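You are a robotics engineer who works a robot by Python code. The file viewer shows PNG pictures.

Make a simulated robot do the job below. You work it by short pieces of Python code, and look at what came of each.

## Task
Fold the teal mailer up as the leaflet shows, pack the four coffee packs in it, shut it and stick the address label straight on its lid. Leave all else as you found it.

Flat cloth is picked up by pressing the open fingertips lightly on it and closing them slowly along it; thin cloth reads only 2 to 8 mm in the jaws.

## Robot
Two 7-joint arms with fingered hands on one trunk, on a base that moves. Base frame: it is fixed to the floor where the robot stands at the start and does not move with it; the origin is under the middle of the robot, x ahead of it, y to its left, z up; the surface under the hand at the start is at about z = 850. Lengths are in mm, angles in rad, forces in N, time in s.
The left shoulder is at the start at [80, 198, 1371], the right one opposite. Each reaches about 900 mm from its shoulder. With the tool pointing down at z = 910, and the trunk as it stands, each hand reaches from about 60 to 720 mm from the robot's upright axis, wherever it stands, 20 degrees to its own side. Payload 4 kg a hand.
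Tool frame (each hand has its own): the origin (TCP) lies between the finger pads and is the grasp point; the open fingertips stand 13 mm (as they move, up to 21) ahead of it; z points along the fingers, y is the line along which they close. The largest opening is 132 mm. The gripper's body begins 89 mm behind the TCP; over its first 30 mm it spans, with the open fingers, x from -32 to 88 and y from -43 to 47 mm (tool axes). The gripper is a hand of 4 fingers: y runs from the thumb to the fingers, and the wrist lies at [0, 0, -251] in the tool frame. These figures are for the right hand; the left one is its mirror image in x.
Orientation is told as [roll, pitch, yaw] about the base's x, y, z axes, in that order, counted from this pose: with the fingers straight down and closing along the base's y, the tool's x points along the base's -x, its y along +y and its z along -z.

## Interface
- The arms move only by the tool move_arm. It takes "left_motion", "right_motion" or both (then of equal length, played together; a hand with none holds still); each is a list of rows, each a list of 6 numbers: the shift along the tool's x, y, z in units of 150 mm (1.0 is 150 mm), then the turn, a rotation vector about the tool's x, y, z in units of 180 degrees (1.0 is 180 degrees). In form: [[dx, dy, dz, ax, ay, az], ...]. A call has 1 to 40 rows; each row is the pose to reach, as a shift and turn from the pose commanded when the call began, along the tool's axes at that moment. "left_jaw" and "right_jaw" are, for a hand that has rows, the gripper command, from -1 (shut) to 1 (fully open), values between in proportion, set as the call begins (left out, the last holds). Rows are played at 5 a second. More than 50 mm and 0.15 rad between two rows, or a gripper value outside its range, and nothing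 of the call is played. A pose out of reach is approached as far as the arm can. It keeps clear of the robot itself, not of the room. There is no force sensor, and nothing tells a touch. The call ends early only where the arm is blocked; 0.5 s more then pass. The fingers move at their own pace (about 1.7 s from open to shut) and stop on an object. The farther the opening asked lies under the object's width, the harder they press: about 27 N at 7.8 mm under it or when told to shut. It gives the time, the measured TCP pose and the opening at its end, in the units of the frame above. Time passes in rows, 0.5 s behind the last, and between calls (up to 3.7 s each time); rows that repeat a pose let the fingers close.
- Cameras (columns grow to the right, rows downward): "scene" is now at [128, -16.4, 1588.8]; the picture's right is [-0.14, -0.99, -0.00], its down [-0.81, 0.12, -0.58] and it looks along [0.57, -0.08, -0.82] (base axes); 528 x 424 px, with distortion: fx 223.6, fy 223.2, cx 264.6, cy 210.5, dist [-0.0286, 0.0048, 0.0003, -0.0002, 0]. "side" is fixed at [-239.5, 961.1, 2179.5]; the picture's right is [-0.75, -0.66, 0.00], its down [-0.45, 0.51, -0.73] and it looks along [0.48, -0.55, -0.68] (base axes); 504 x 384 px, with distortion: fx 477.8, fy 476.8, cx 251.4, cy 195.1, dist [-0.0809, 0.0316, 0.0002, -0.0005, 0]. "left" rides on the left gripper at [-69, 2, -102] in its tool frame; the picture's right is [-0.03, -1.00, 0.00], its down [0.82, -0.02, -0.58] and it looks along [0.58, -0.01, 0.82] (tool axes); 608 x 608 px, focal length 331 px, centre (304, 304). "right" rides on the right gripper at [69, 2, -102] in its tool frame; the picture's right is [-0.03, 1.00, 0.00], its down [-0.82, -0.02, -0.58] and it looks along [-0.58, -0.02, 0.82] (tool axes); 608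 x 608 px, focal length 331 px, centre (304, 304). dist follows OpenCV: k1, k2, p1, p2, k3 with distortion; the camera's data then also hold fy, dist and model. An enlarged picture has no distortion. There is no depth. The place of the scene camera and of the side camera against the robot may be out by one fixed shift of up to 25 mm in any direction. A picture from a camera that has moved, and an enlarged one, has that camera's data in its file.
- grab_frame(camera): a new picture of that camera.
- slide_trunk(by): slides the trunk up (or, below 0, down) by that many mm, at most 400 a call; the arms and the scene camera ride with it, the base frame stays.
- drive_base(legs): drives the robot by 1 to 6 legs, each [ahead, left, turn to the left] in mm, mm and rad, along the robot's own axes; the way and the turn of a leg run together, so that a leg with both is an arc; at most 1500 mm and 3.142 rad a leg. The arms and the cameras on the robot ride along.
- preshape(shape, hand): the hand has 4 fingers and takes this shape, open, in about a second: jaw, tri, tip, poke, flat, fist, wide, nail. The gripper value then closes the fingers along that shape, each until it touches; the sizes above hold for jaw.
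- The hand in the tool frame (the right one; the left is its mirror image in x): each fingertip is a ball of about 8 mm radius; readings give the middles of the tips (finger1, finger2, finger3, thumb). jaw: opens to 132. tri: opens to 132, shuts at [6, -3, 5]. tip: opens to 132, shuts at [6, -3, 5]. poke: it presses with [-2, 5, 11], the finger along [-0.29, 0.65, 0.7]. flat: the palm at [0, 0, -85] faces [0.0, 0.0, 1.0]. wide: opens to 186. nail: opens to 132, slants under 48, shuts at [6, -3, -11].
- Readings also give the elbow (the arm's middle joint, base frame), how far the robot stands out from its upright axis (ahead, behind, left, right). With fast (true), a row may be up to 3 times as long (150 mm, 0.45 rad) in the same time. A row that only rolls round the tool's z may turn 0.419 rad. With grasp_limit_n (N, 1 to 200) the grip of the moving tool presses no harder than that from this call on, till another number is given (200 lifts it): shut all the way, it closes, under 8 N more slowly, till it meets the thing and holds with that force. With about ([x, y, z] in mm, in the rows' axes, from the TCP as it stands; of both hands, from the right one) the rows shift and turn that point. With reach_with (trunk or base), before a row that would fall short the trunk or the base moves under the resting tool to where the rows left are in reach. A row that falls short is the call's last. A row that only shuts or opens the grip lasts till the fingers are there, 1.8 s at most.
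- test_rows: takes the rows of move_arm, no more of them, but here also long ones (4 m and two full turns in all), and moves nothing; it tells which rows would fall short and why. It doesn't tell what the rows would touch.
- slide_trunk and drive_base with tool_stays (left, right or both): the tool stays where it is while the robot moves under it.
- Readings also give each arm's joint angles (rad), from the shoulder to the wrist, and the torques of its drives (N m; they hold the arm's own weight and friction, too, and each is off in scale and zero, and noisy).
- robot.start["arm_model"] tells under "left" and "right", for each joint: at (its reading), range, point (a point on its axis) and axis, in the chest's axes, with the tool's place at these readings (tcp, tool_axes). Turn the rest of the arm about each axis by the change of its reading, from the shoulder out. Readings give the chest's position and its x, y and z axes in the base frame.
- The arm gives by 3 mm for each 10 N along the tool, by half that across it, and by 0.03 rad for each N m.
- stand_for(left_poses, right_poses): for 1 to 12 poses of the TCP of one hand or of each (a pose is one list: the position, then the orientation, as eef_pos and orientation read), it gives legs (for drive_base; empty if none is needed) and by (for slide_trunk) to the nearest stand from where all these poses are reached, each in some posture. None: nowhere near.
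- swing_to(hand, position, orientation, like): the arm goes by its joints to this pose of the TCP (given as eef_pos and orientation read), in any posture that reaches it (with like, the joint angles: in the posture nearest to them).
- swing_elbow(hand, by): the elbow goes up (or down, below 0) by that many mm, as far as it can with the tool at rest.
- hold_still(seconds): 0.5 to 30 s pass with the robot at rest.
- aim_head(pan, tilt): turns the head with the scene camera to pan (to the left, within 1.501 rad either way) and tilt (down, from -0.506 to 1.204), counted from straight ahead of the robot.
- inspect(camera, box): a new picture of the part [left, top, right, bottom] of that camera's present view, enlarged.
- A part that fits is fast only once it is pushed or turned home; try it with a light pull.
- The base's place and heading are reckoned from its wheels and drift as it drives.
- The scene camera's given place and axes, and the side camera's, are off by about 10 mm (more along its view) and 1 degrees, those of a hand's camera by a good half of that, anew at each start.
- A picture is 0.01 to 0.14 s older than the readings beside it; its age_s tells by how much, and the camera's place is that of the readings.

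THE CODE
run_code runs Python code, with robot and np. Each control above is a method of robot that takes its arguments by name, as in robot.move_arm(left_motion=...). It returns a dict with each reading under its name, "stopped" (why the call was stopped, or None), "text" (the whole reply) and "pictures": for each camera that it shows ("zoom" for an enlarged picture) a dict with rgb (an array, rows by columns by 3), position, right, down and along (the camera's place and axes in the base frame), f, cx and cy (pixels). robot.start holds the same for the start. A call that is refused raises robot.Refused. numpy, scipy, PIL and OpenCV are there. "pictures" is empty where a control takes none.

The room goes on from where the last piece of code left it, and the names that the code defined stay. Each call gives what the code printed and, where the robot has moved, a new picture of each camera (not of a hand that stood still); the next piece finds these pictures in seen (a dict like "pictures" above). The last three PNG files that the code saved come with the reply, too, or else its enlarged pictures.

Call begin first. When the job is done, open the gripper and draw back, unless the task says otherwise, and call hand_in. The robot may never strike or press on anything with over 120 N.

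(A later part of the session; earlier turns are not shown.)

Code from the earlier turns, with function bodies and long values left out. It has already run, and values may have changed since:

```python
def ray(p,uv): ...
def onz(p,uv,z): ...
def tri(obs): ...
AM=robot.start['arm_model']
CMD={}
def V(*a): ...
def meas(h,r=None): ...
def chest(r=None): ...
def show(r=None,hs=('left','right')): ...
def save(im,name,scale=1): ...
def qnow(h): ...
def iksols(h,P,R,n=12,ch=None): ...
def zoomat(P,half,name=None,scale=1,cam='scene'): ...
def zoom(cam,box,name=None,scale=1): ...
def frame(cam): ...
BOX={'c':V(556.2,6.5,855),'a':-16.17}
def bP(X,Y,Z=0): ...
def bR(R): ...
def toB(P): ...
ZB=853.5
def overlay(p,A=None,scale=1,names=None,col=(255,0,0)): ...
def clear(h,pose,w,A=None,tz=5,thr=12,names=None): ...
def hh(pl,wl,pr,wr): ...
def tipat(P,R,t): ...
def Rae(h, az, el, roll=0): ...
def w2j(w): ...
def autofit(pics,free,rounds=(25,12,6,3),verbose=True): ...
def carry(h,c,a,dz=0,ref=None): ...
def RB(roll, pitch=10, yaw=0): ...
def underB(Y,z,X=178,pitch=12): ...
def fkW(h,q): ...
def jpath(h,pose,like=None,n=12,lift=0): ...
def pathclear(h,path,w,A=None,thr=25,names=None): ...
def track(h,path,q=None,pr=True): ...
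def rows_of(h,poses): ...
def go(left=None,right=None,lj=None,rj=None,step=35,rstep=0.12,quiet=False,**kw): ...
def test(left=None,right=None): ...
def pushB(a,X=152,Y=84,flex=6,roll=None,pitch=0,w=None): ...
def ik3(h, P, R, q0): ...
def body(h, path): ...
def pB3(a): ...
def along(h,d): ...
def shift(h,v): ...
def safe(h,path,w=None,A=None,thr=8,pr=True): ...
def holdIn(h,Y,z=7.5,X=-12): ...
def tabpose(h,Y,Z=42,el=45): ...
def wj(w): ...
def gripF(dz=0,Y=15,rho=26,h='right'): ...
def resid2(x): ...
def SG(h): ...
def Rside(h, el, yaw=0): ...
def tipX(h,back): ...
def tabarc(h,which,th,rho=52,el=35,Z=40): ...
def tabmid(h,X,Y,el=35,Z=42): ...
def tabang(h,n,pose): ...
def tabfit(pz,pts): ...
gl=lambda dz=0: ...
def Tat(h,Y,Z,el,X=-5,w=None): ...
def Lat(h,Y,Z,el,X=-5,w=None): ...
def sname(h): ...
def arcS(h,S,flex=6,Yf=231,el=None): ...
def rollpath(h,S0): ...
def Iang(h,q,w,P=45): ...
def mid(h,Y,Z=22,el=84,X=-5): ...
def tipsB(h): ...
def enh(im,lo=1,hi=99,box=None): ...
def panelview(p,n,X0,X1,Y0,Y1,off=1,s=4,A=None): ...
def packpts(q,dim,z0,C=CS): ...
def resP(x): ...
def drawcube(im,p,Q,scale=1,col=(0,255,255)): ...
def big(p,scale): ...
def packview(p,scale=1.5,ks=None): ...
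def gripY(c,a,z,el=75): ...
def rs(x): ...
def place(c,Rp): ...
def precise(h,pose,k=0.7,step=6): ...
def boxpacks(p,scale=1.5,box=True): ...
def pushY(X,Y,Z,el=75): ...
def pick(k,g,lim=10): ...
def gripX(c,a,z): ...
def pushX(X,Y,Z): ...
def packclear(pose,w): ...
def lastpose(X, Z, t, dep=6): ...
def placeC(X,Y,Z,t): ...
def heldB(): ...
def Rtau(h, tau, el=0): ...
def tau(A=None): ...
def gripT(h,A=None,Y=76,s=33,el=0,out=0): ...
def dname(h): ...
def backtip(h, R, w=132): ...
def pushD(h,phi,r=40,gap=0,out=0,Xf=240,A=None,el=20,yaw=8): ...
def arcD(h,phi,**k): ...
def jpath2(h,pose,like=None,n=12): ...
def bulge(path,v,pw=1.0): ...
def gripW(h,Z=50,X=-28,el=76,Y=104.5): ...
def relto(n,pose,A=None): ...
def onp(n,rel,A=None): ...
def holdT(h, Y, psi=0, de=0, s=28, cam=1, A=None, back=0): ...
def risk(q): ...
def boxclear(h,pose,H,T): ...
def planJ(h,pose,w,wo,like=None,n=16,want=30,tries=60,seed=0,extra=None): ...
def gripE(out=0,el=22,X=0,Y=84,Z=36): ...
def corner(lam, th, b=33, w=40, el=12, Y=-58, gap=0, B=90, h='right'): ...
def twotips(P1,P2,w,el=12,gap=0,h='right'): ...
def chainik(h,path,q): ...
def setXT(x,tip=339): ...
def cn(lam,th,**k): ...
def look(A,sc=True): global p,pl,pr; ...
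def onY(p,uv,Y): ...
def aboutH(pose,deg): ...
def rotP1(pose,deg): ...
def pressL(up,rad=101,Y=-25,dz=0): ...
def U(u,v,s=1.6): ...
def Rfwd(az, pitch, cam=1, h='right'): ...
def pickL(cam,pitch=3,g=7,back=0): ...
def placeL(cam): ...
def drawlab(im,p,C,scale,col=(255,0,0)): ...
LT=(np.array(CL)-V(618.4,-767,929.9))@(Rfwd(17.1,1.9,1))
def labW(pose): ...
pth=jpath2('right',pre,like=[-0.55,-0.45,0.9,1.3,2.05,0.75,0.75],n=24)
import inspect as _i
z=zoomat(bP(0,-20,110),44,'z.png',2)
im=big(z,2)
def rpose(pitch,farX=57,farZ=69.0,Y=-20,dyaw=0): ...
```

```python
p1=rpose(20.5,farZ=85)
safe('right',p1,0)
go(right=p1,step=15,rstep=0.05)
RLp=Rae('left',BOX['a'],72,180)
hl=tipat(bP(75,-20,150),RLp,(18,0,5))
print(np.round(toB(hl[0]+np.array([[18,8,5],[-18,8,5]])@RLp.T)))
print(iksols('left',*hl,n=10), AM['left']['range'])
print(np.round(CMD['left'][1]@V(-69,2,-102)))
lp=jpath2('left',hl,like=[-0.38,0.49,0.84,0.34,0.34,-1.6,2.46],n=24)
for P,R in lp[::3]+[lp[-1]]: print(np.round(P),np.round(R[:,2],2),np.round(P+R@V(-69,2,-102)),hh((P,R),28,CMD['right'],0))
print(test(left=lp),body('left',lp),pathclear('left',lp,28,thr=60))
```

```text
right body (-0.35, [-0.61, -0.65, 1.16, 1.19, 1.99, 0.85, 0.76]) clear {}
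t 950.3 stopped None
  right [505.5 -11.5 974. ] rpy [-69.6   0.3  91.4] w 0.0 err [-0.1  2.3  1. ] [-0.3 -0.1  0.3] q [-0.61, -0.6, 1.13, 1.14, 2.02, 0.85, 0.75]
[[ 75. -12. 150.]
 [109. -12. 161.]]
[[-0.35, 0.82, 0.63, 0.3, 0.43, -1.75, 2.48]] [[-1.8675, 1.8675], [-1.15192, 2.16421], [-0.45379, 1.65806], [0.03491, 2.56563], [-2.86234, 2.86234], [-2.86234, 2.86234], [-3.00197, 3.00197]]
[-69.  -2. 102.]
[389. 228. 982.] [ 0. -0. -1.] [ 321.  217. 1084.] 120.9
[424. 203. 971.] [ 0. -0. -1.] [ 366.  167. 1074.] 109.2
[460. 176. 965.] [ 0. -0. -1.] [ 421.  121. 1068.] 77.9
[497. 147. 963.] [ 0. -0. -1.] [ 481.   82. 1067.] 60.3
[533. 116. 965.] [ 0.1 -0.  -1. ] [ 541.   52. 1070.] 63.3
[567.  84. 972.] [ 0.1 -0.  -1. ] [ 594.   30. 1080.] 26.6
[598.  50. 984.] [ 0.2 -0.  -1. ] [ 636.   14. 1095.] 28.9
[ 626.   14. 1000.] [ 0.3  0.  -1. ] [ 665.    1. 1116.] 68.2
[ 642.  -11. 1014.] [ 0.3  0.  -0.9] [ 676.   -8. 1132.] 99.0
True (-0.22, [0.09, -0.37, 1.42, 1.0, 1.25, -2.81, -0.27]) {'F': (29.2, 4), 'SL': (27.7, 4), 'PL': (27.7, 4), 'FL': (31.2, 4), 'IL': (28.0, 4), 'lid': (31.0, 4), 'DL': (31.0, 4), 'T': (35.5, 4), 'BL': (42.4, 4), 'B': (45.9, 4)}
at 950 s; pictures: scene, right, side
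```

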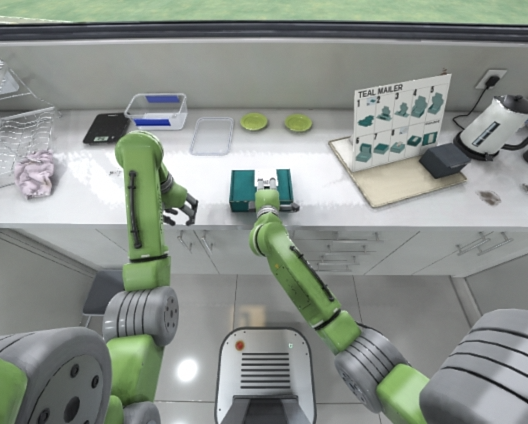

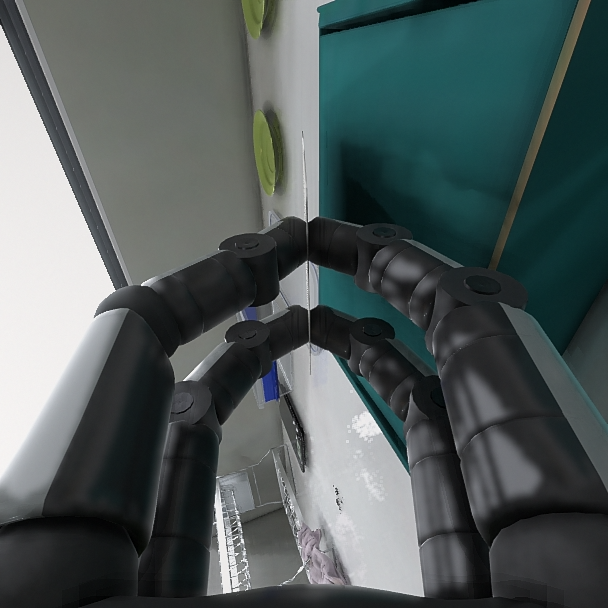

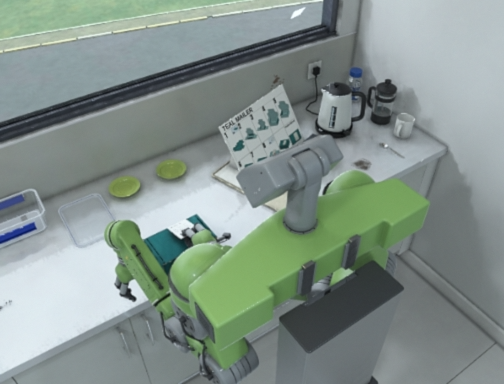

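```python
z=zoomat(bP(0,-10,70),40,'z0.png',2)
im=overlay(z,scale=2,names=['lid','F','SL','SR','PL','PR']); drawlab(im,z,labW(meas('right')),2,(255,255,0)); save(im,'z.png')
print(toB(labW(meas('right'))).round(1))
lp2=bulge(lp,(20,50,20))
print(min(hh(p,28,CMD['right'],0) for p in lp2),test(left=lp2),body('left',lp2),pathclear('left',lp2,28,thr=60))
```

```text
[[-51.3  19.4 122.1]
 [-50.3 -56.  122.7]
 [ 57.4 -55.1  86.4]
 [ 56.6  20.5  85.7]]
57.3 True (-0.23, [0.11, -0.35, 1.42, 0.98, 1.26, -2.82, -0.28]) {'SL': (51.5, 4), 'PL': (51.5, 4), 'IL': (52.0, 4), 'lid': (53.5, 4), 'DL': (53.5, 4), 'BL': (59.0, 4), 'B': (59.2, 4)}
at 950 s; pictures: scene, side, z0.png, z.png
```

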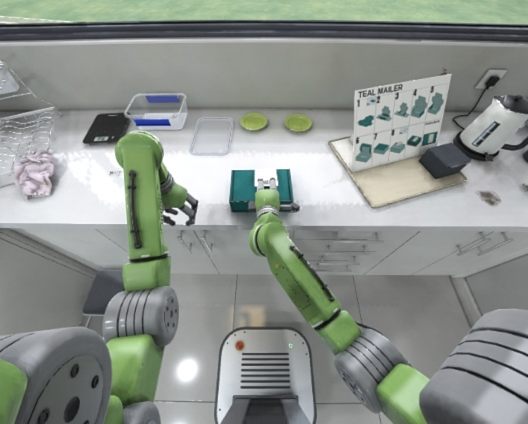

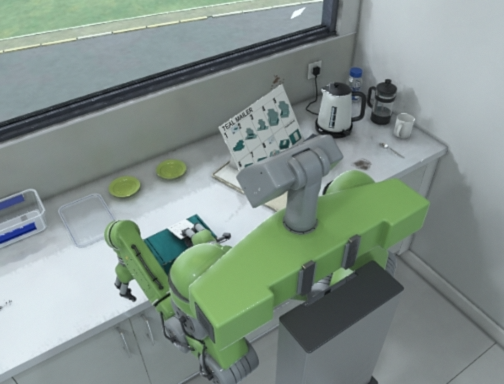

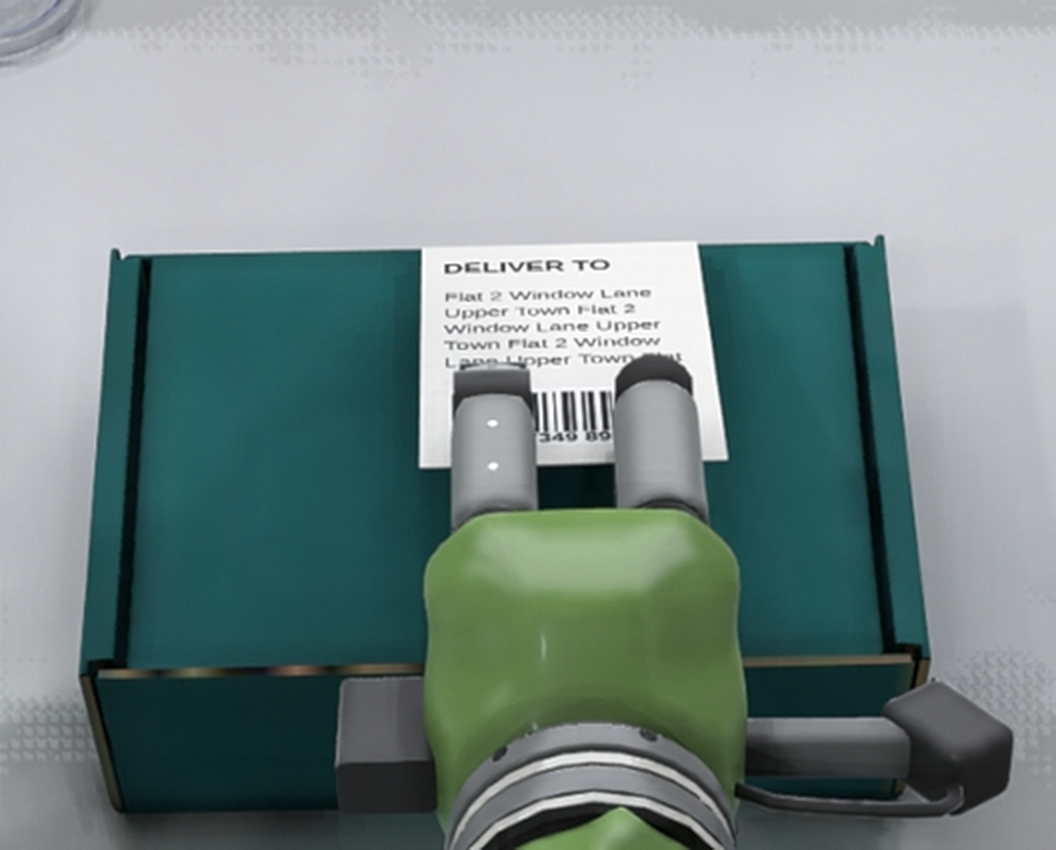

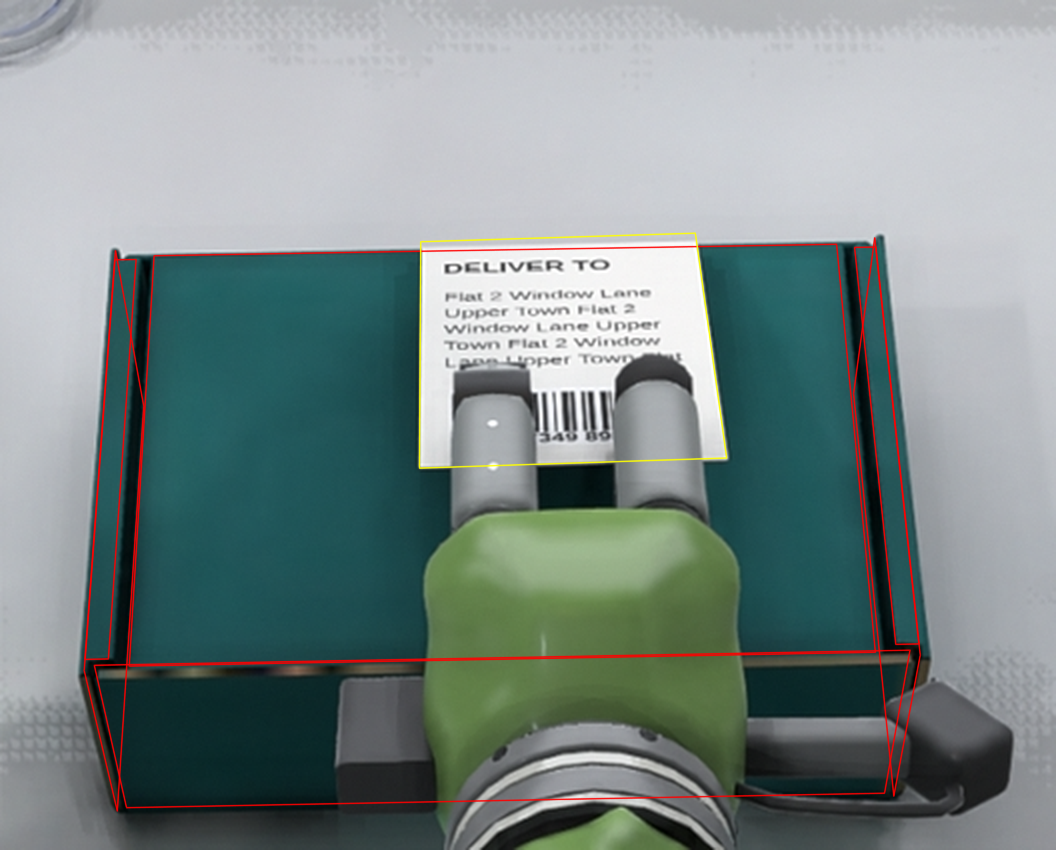

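```python
zs=z
go(left=lp2,step=25,rstep=0.12,lj=w2j(20))
pl=frame('left')
im=overlay(pl,scale=2,names=['lid','F','SL','SR','PL','PR']); drawlab(im,pl,labW(meas('right')),2,(255,255,0)); save(im,'l.png')
print(tipsB('left'))
```

```text
t 961.3 stopped None
  left [ 642.7   -9.3 1015.5] rpy [ -0.3 -18.1   1.3] w 20.7 err [0.9 1.2 1.7] [-0.3 -0.1  0.1] q [-0.34, 0.79, 0.71, 0.25, 0.43, -1.75, 2.47]
[[109.9  -0.1 163. ]
 [ 76.2  -0.4 150.9]
 [ 75.7 -36.9 152.2]
 [110.6 -36.6 162.8]]
at 961 s; pictures: scene, left, side, l.png
```

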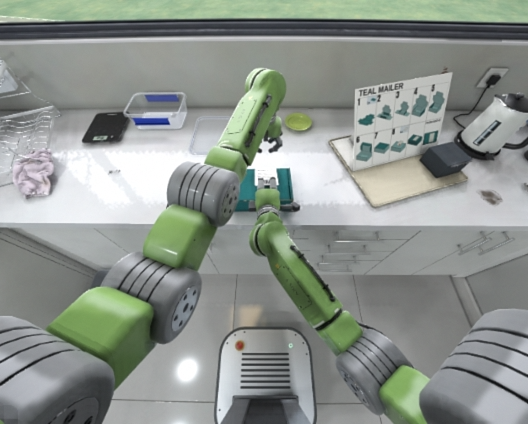

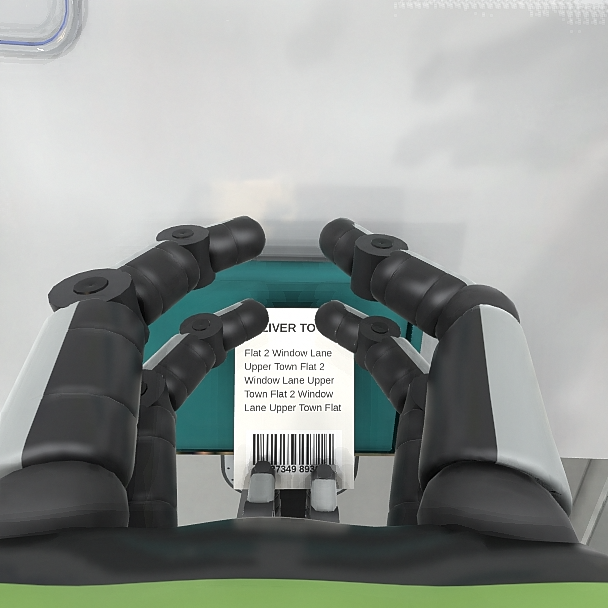

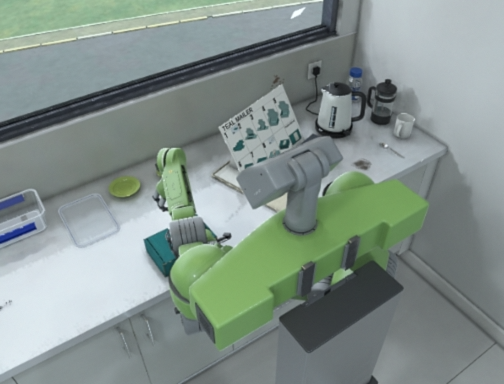

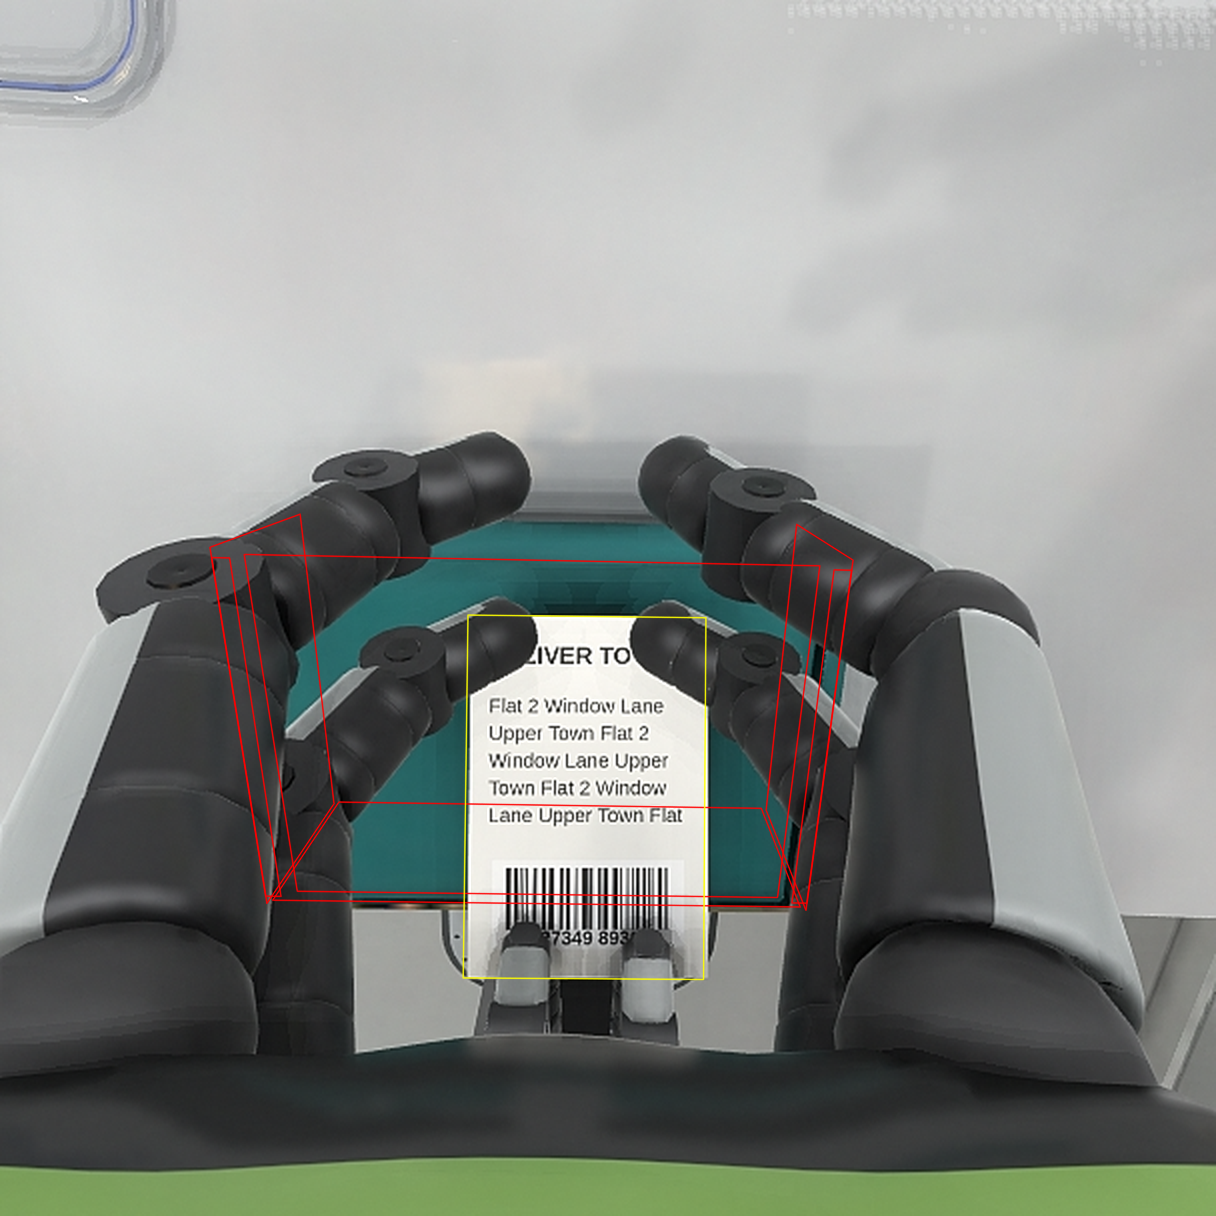

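```python
zl=zoom('left',[160,240,440,520],'zl.png',2)
print(zl['rgb'].shape, zs['rgb'].shape)
```

```text
(608, 608, 3) (425, 528, 3)
at 961 s; pictures: zl.png
```

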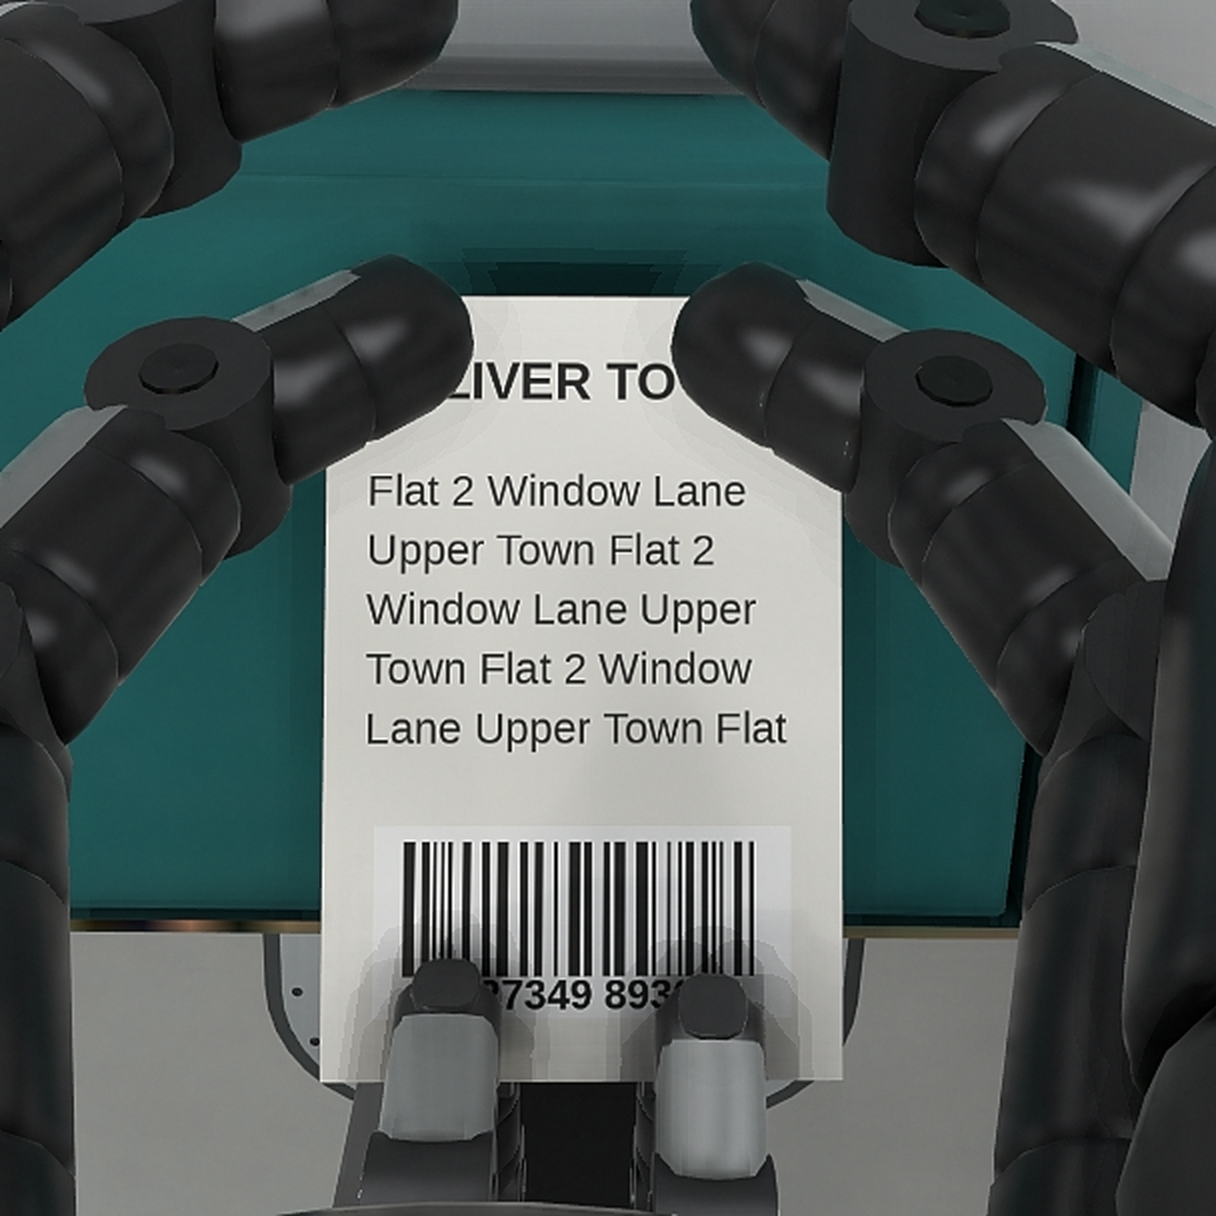

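```python
def U(p): return (np.array(p,float)+0.5)/2-0.5
def onplane(p,uv,P0,n):
    d=ray(p,uv); o=np.array(p['position'],float); return o+d*(((P0-o)@n)/(d@n))[:,None]
for nm,a,b in (('FL',(419,467),(321,1082)),('FR',(728,460),(843,1080))):
    X,e=tri([(zs,U([a])),(zl,U([b]))]); print(nm,toB(X).round(1),np.round(e,1),((X-meas('right')[0])@meas('right')[1]).round(1))
Pm,Rm=meas('right')
def ang(Q): d=Q[1]-Q[0]; return round(float((np.degrees(np.arctan2(d[1],d[0]))+45)%90-45),2)
for nm,pts in (('far',[(470,295),(690,297)]),('near',[(321,1082),(843,1080)]),('left',[(326,470),(321,1082)]),('right',[(842,495),(843,1080)])):
    Q=toB(onplane(zl,U(pts),Pm,Rm[:,1])); print('L label',nm,Q.round(1).tolist(),ang(Q))
for nm,pts in (('back',[(240,175),(830,186)]),('front',[(75,932),(1015,938)]),('lidR',[(1028,745),(1004,915)]),('outR',[(1145,400),(1131,490)])):
    Q=toB(onz(zl,U(pts),ZB+68)); print('L box',nm,Q.round(1).tolist(),ang(Q))
for nm,pts in (('far',[(421,247),(697,242)]),('near',[(419,467),(728,460)]),('left',[(421,247),(419,467)]),('right',[(697,242),(728,460)])):
    Q=toB(onplane(zs,U(pts),Pm,Rm[:,1])); print('S label',nm,Q.round(1).tolist(),ang(Q))
for nm,pts in (('back',[(150,254),(843,243)]),('front',[(99,678),(912,663)]),('outR',[(884,240),(930,657)]),('outL',[(112,252),(80,674)])):
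    Q=toB(onz(zs,U(pts),ZB+68)); print('S box',nm,Q.round(1).tolist(),ang(Q))
```

```text
FL [-51.4  17.7 122. ] [1.6 1.6] [-37.5  -1.4  -5.2]
FR [-50.1 -57.7 121.7] [1.1 1.1] [37.9 -1.1 -4.3]
L label far [[54.4, -2.4, 81.2], [54.7, -35.1, 81.2]] 0.6
L label near [[-52.5, 16.4, 120.9], [-51.1, -59.0, 120.8]] 1.02
L label left [[29.8, 18.2, 90.3], [-52.5, 16.4, 120.9]] 1.3
L label right [[27.7, -58.1, 91.4], [-51.1, -59.0, 120.8]] 0.71
L box back [[68.8, 34.1, 68.0], [68.9, -57.0, 68.0]] 0.06
L box front [[-74.2, 72.5, 68.0], [-72.8, -100.3, 68.0]] 0.44
L box lidR [[-31.3, -98.4, 68.0], [-67.7, -97.8, 68.0]] -0.92
L box outR [[34.3, -110.5, 68.0], [18.2, -110.3, 68.0]] -0.88
S label far [[60.8, 20.4, 78.7], [60.5, -56.3, 79.2]] -0.26
S label near [[-49.3, 19.4, 119.7], [-49.0, -56.8, 120.0]] 0.18
S label left [[60.8, 20.4, 78.7], [-49.3, 19.4, 119.7]] 0.55
S label right [[60.5, -56.3, 79.2], [-49.0, -56.8, 120.0]] 0.24
S box back [[69.8, 97.3, 68.0], [69.5, -98.6, 68.0]] -0.07
S box front [[-74.9, 103.2, 68.0], [-75.0, -105.4, 68.0]] -0.01
S box outR [[70.4, -110.3, 68.0], [-73.2, -110.2, 68.0]] -0.05
S box outL [[70.7, 108.1, 68.0], [-73.6, 108.1, 68.0]] -0.03
at 961 s; pictures: none, as the robot has not moved
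```

```python
LT=np.array([[-37.7,-1.2,-5.0],[37.7,-1.2,-4.6],[37.3,-2.0,109.2],[-38.2,-2.0,108.8]])
zr0=zoom('right',[260,100,360,200],'zr0.png',1)
p2=rpose(21,farX=55.5,farZ=74,Y=-21,dyaw=-0.5)
print(clear('right',rpose(21,farX=55.5,farZ=69,Y=-21,dyaw=-0.5),8,thr=30,names=['F','lid']))
go(right=p2,step=6,rstep=0.03,quiet=True)
precise('right',p2); show(hs=['right'])
print(toB(labW(meas('right'))).round(1))
zr1=zoom('right',[260,100,360,200],'zr1.png',1)
save(np.hstack([zr0['rgb'],zr1['rgb']]),'c.png')
zs=zoomat(bP(0,-20,70),30,'z0.png',2)
```

```text
{'F': (3.5, -13), 'lid': (6.7, -13)}
t 962.5 stopped None
  right [504.7 -13.  964.5] rpy [-69.    0.2  90.6] w 0.0 err [ 0.1  2.  -0.5] [-0.2 -0.   0.1] q [-0.62, -0.62, 1.16, 1.1, 2.0, 0.86, 0.78]
[[-50.4  17.8 113.8]
 [-50.6 -57.6 113.9]
 [ 56.  -58.1  74. ]
 [ 56.2  17.4  73.8]]
at 963 s; pictures: scene, right, side, zr1.png, c.png, z0.png
```

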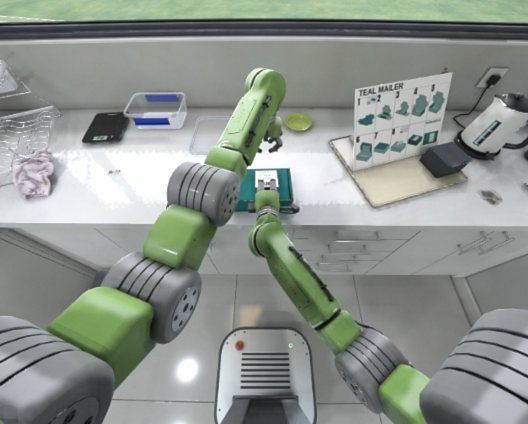

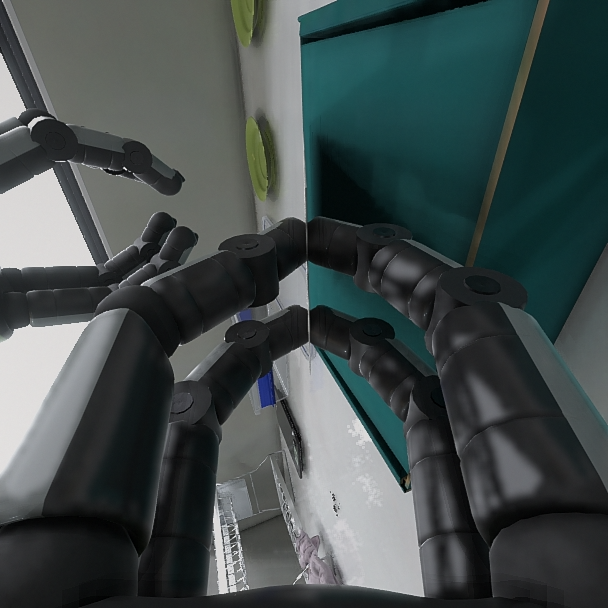

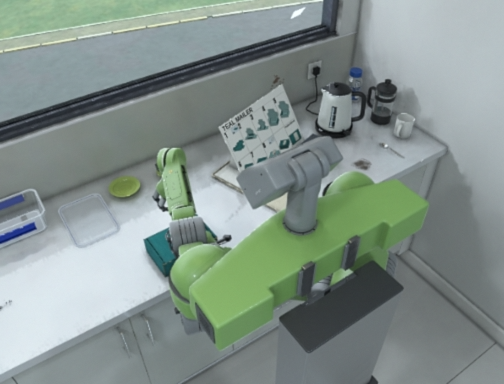

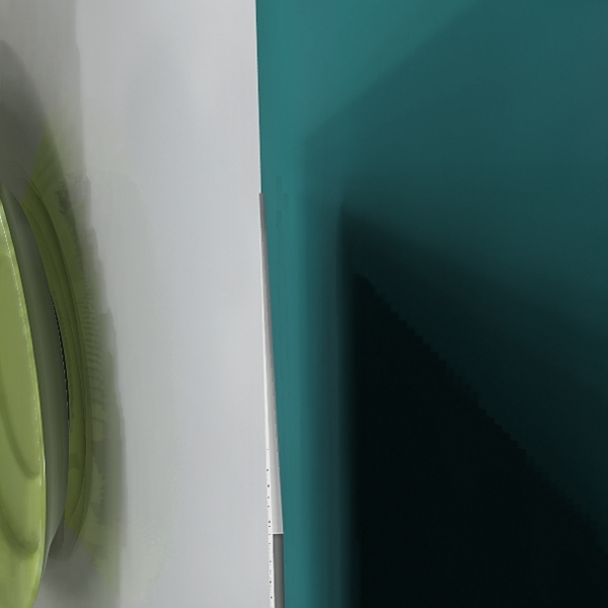

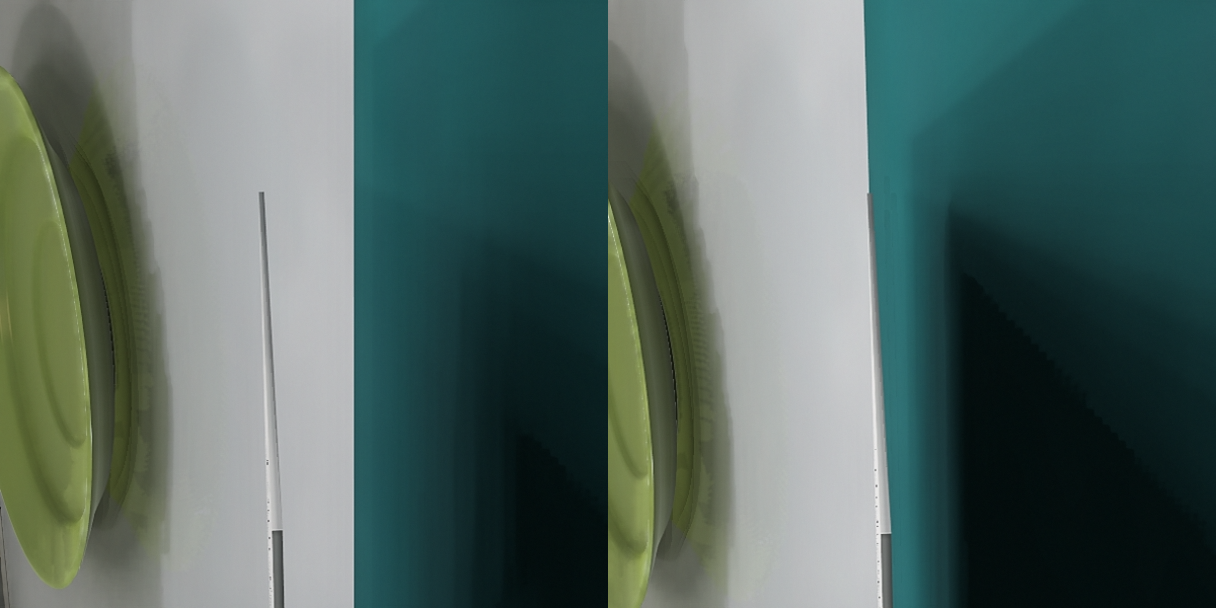

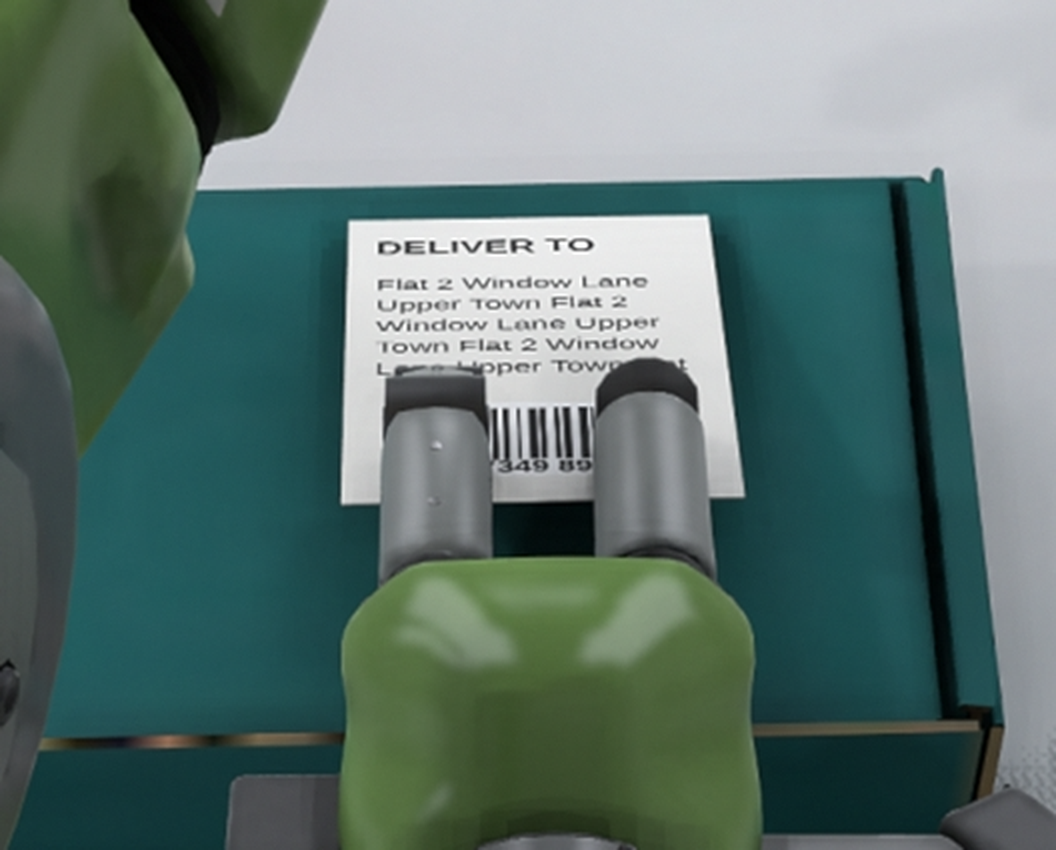

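```python
Pm,Rm=meas('right'); P0=Pm+Rm@V(0,-1.6,0)
for nm,pts in (('far',[(348,221),(708,214)]),('near',[(341,505),(746,497)]),('left',[(348,221),(341,505)]),('right',[(708,214),(746,497)])):
    Q=toB(onplane(zs,U(pts),P0,Rm[:,1])); print('S label',nm,Q.round(1).tolist(),ang(Q))
for nm,pts in (('back',[(203,189),(895,177)]),('front',[(42,750),(978,731)]),('outR',[(943,172),(1003,725)])):
    Q=toB(onz(zs,U(pts),ZB+68)); print('S box',nm,Q.round(1).tolist(),ang(Q))
c=CMD['right']
go(right=(c[0]+V(0,0,-4.5),c[1]),step=2,quiet=True)
print(toB(labW(meas('right'))).round(1))
zr2=zoom('right',[260,100,360,200],'zr1.png',1)
save(np.hstack([zr1['rgb'],zr2['rgb']]),'c.png')
pr_=frame('right'); save(pr_['rgb'],'r.png',2)
```

```text
S label far [[54.9, 17.3, 73.8], [55.1, -58.7, 73.9]] 0.15
S label near [[-53.2, 17.3, 115.3], [-53.1, -58.4, 115.3]] 0.09
S label left [[54.9, 17.3, 73.8], [-53.2, 17.3, 115.3]] -0.0
S label right [[55.1, -58.7, 73.9], [-53.1, -58.4, 115.3]] -0.12
S box back [[70.0, 48.5, 68.0], [70.1, -99.8, 68.0]] 0.01
S box front [[-74.9, 77.1, 68.0], [-74.6, -104.9, 68.0]] 0.1
S box outR [[71.3, -110.3, 68.0], [-73.3, -109.9, 68.0]] -0.13
[[-51.2  17.6 109.4]
 [-51.4 -57.8 109.6]
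 [ 55.3 -58.3  69.9]
 [ 55.5  17.2  69.7]]
at 963 s; pictures: scene, right, side, zr1.png, c.png, r.png
```

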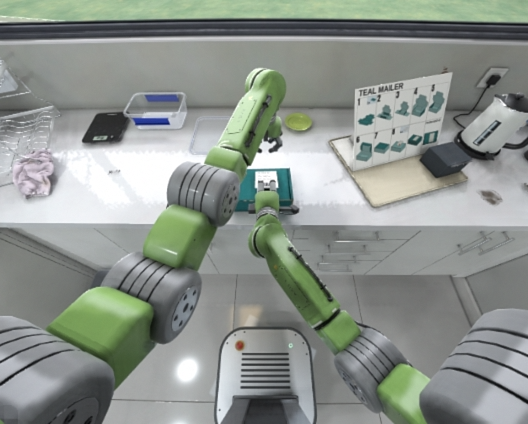

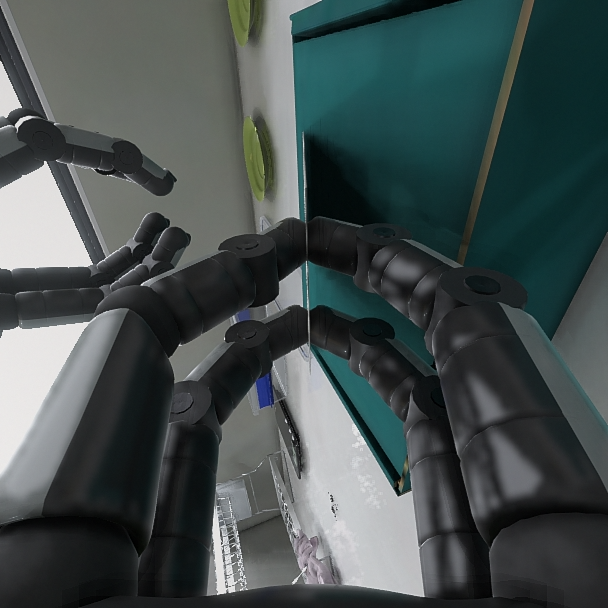

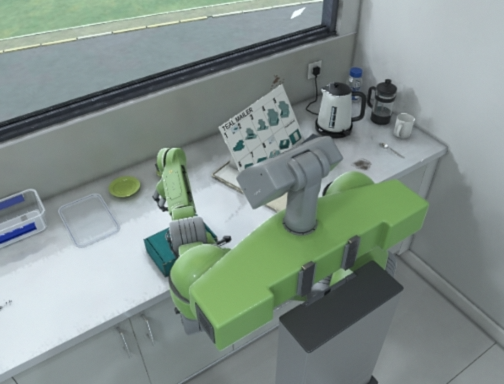

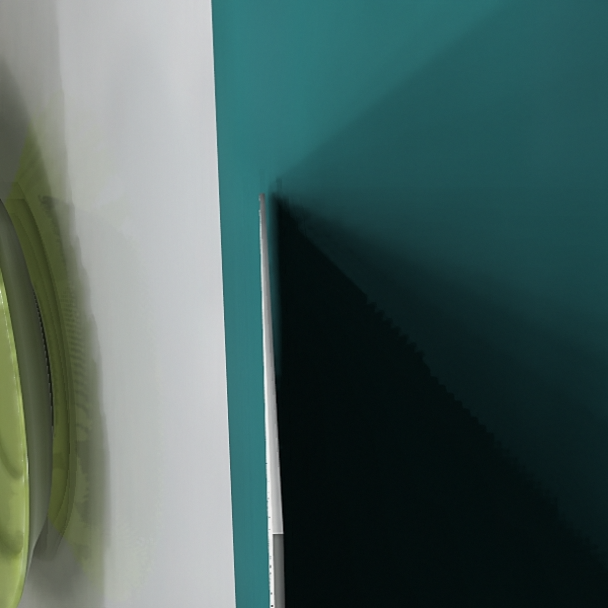

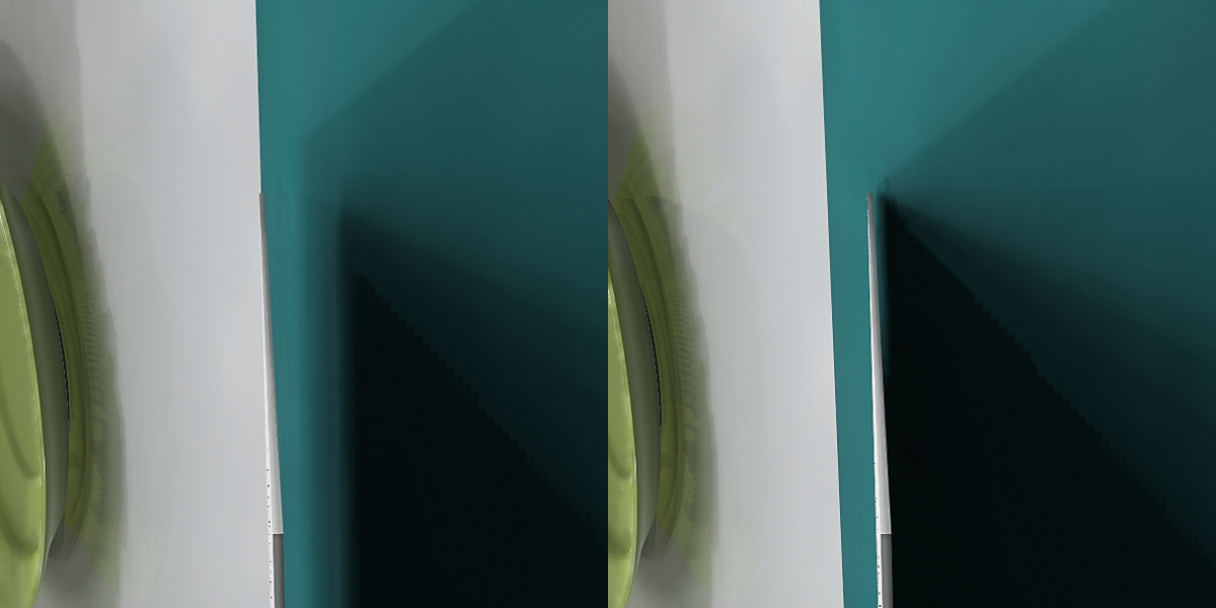

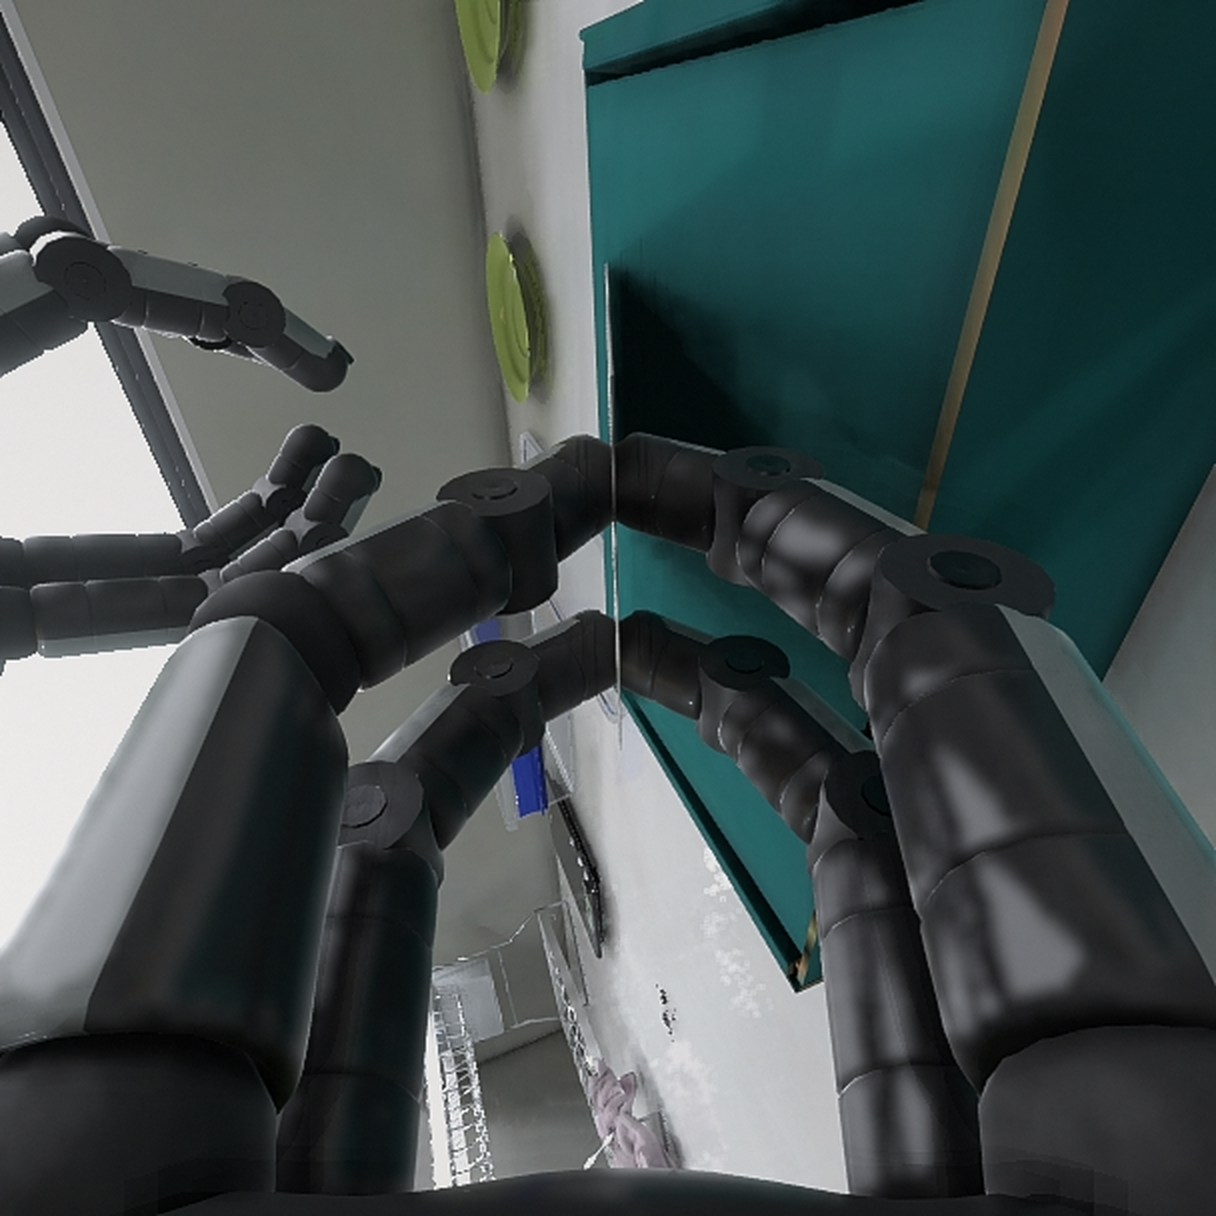

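```python
c=CMD['right']
go(right=(c[0]+V(0,0,-1.0),c[1]),step=2,quiet=True)
pin=lambda X,Z,Y=-20.5: tipat(bP(X,Y,Z),RLp,(18,0,5))
a=pin(51.5,92)
safe('left',[pin(55,115),a],20); print(hh(pin(51.5,78),20,CMD['right'],8))
go(left=[pin(55,115),a],step=10,quiet=True); precise('left',a)
show()
print(tipsB('left')); print(toB(labW(meas('right'))).round(1))
zr2=zoom('right',[220,90,360,230],'zr1.png',1)
zl=zoom('left',[160,240,440,520],'zl.png',1)
```

```text
left body (-1.6, [-0.36, 0.63, 0.73, 0.33, 0.39, -1.67, 2.46]) clear {}
41.6
t 966.8 stopped None
  left [617.6 -10.8 956.2] rpy [ -0.3 -18.1   1.3] w 20.7 err [-1.2  0.8  0.5] [-0.3 -0.1  0.1] q [-0.36, 0.61, 0.78, 0.31, 0.39, -1.67, 2.46]
  right [504.5 -12.1 959.4] rpy [-69.2   0.2  90.6] w 0.0 err [-0.1  2.8 -0.1] [-0.2 -0.2  0.1] q [-0.62, -0.6, 1.14, 1.09, 1.99, 0.85, 0.8]
[[ 84.8  -1.2 103.7]
 [ 51.2  -1.5  91.6]
 [ 50.6 -38.   92.9]
 [ 85.5 -37.7 103.5]]
[[-50.6  18.7 108.6]
 [-50.8 -56.7 108.8]
 [ 55.8 -57.3  69.1]
 [ 56.   18.2  68.9]]
at 967 s; pictures: scene, left, side, zr1.png, zl.png
```

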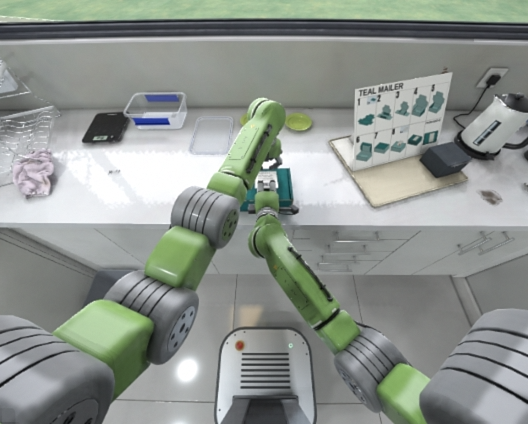

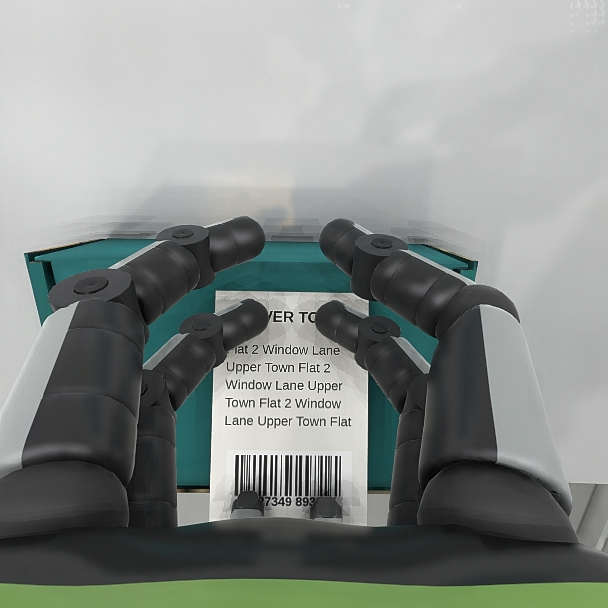

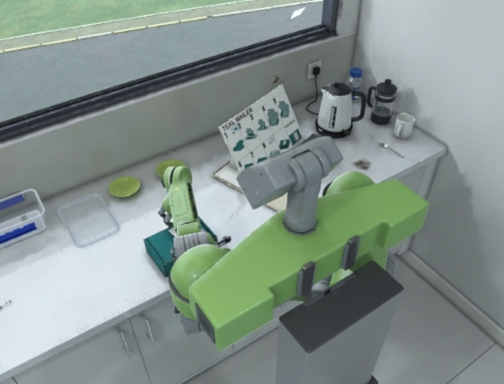

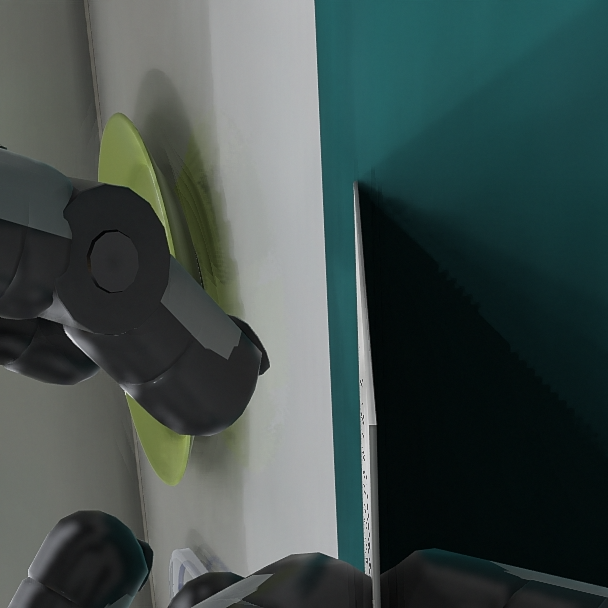

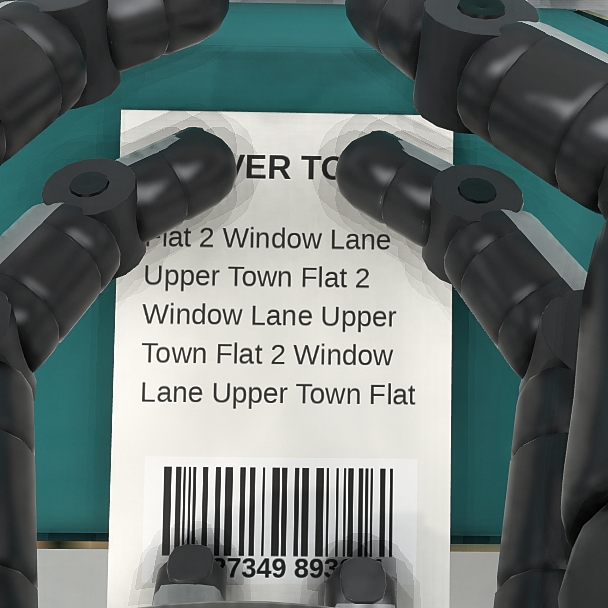

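```python
c=CMD['left']
go(left=(c[0]+V(0.8,0,-11),c[1]),step=3,quiet=True)
print(tipsB('left')); show(hs=['left'])
za=zoom('right',[220,90,360,230],'zr1.png',1)
c=CMD['left']
go(left=(c[0]+V(0,0,-2),c[1]),step=1,quiet=True)
print(tipsB('left')); show(hs=['left'])
zb=zoom('right',[220,90,360,230],'zr1.png',1)
save(np.hstack([za['rgb'],zb['rgb']]),'c.png')
zl=zoom('left',[160,240,440,520],'zl.png',1)
```

```text
[[ 85.5  -0.8  92.6]
 [ 51.9  -1.1  80.6]
 [ 51.3 -37.6  81.7]
 [ 86.2 -37.3  92.4]]
t 967.9 stopped None
  left [618.3 -10.4 945.1] rpy [ -0.2 -18.1   1.1] w 20.7 err [-1.2  1.2  0.4] [-0.2 -0.1  0. ] q [-0.36, 0.61, 0.74, 0.31, 0.38, -1.64, 2.45]
[[ 86.5  -0.3  91.1]
 [ 52.8  -0.7  79.1]
 [ 52.4 -37.2  80.3]
 [ 87.3 -36.8  90.9]]
t 968.8 stopped None
  left [619.3  -9.9 943.6] rpy [ -0.2 -18.    1.4] w 20.7 err [-0.2  1.7  0.9] [-0.2  0.   0.3] q [-0.36, 0.61, 0.74, 0.31, 0.38, -1.64, 2.44]
at 969 s; pictures: scene, left, side, zr1.png, c.png, zl.png
```

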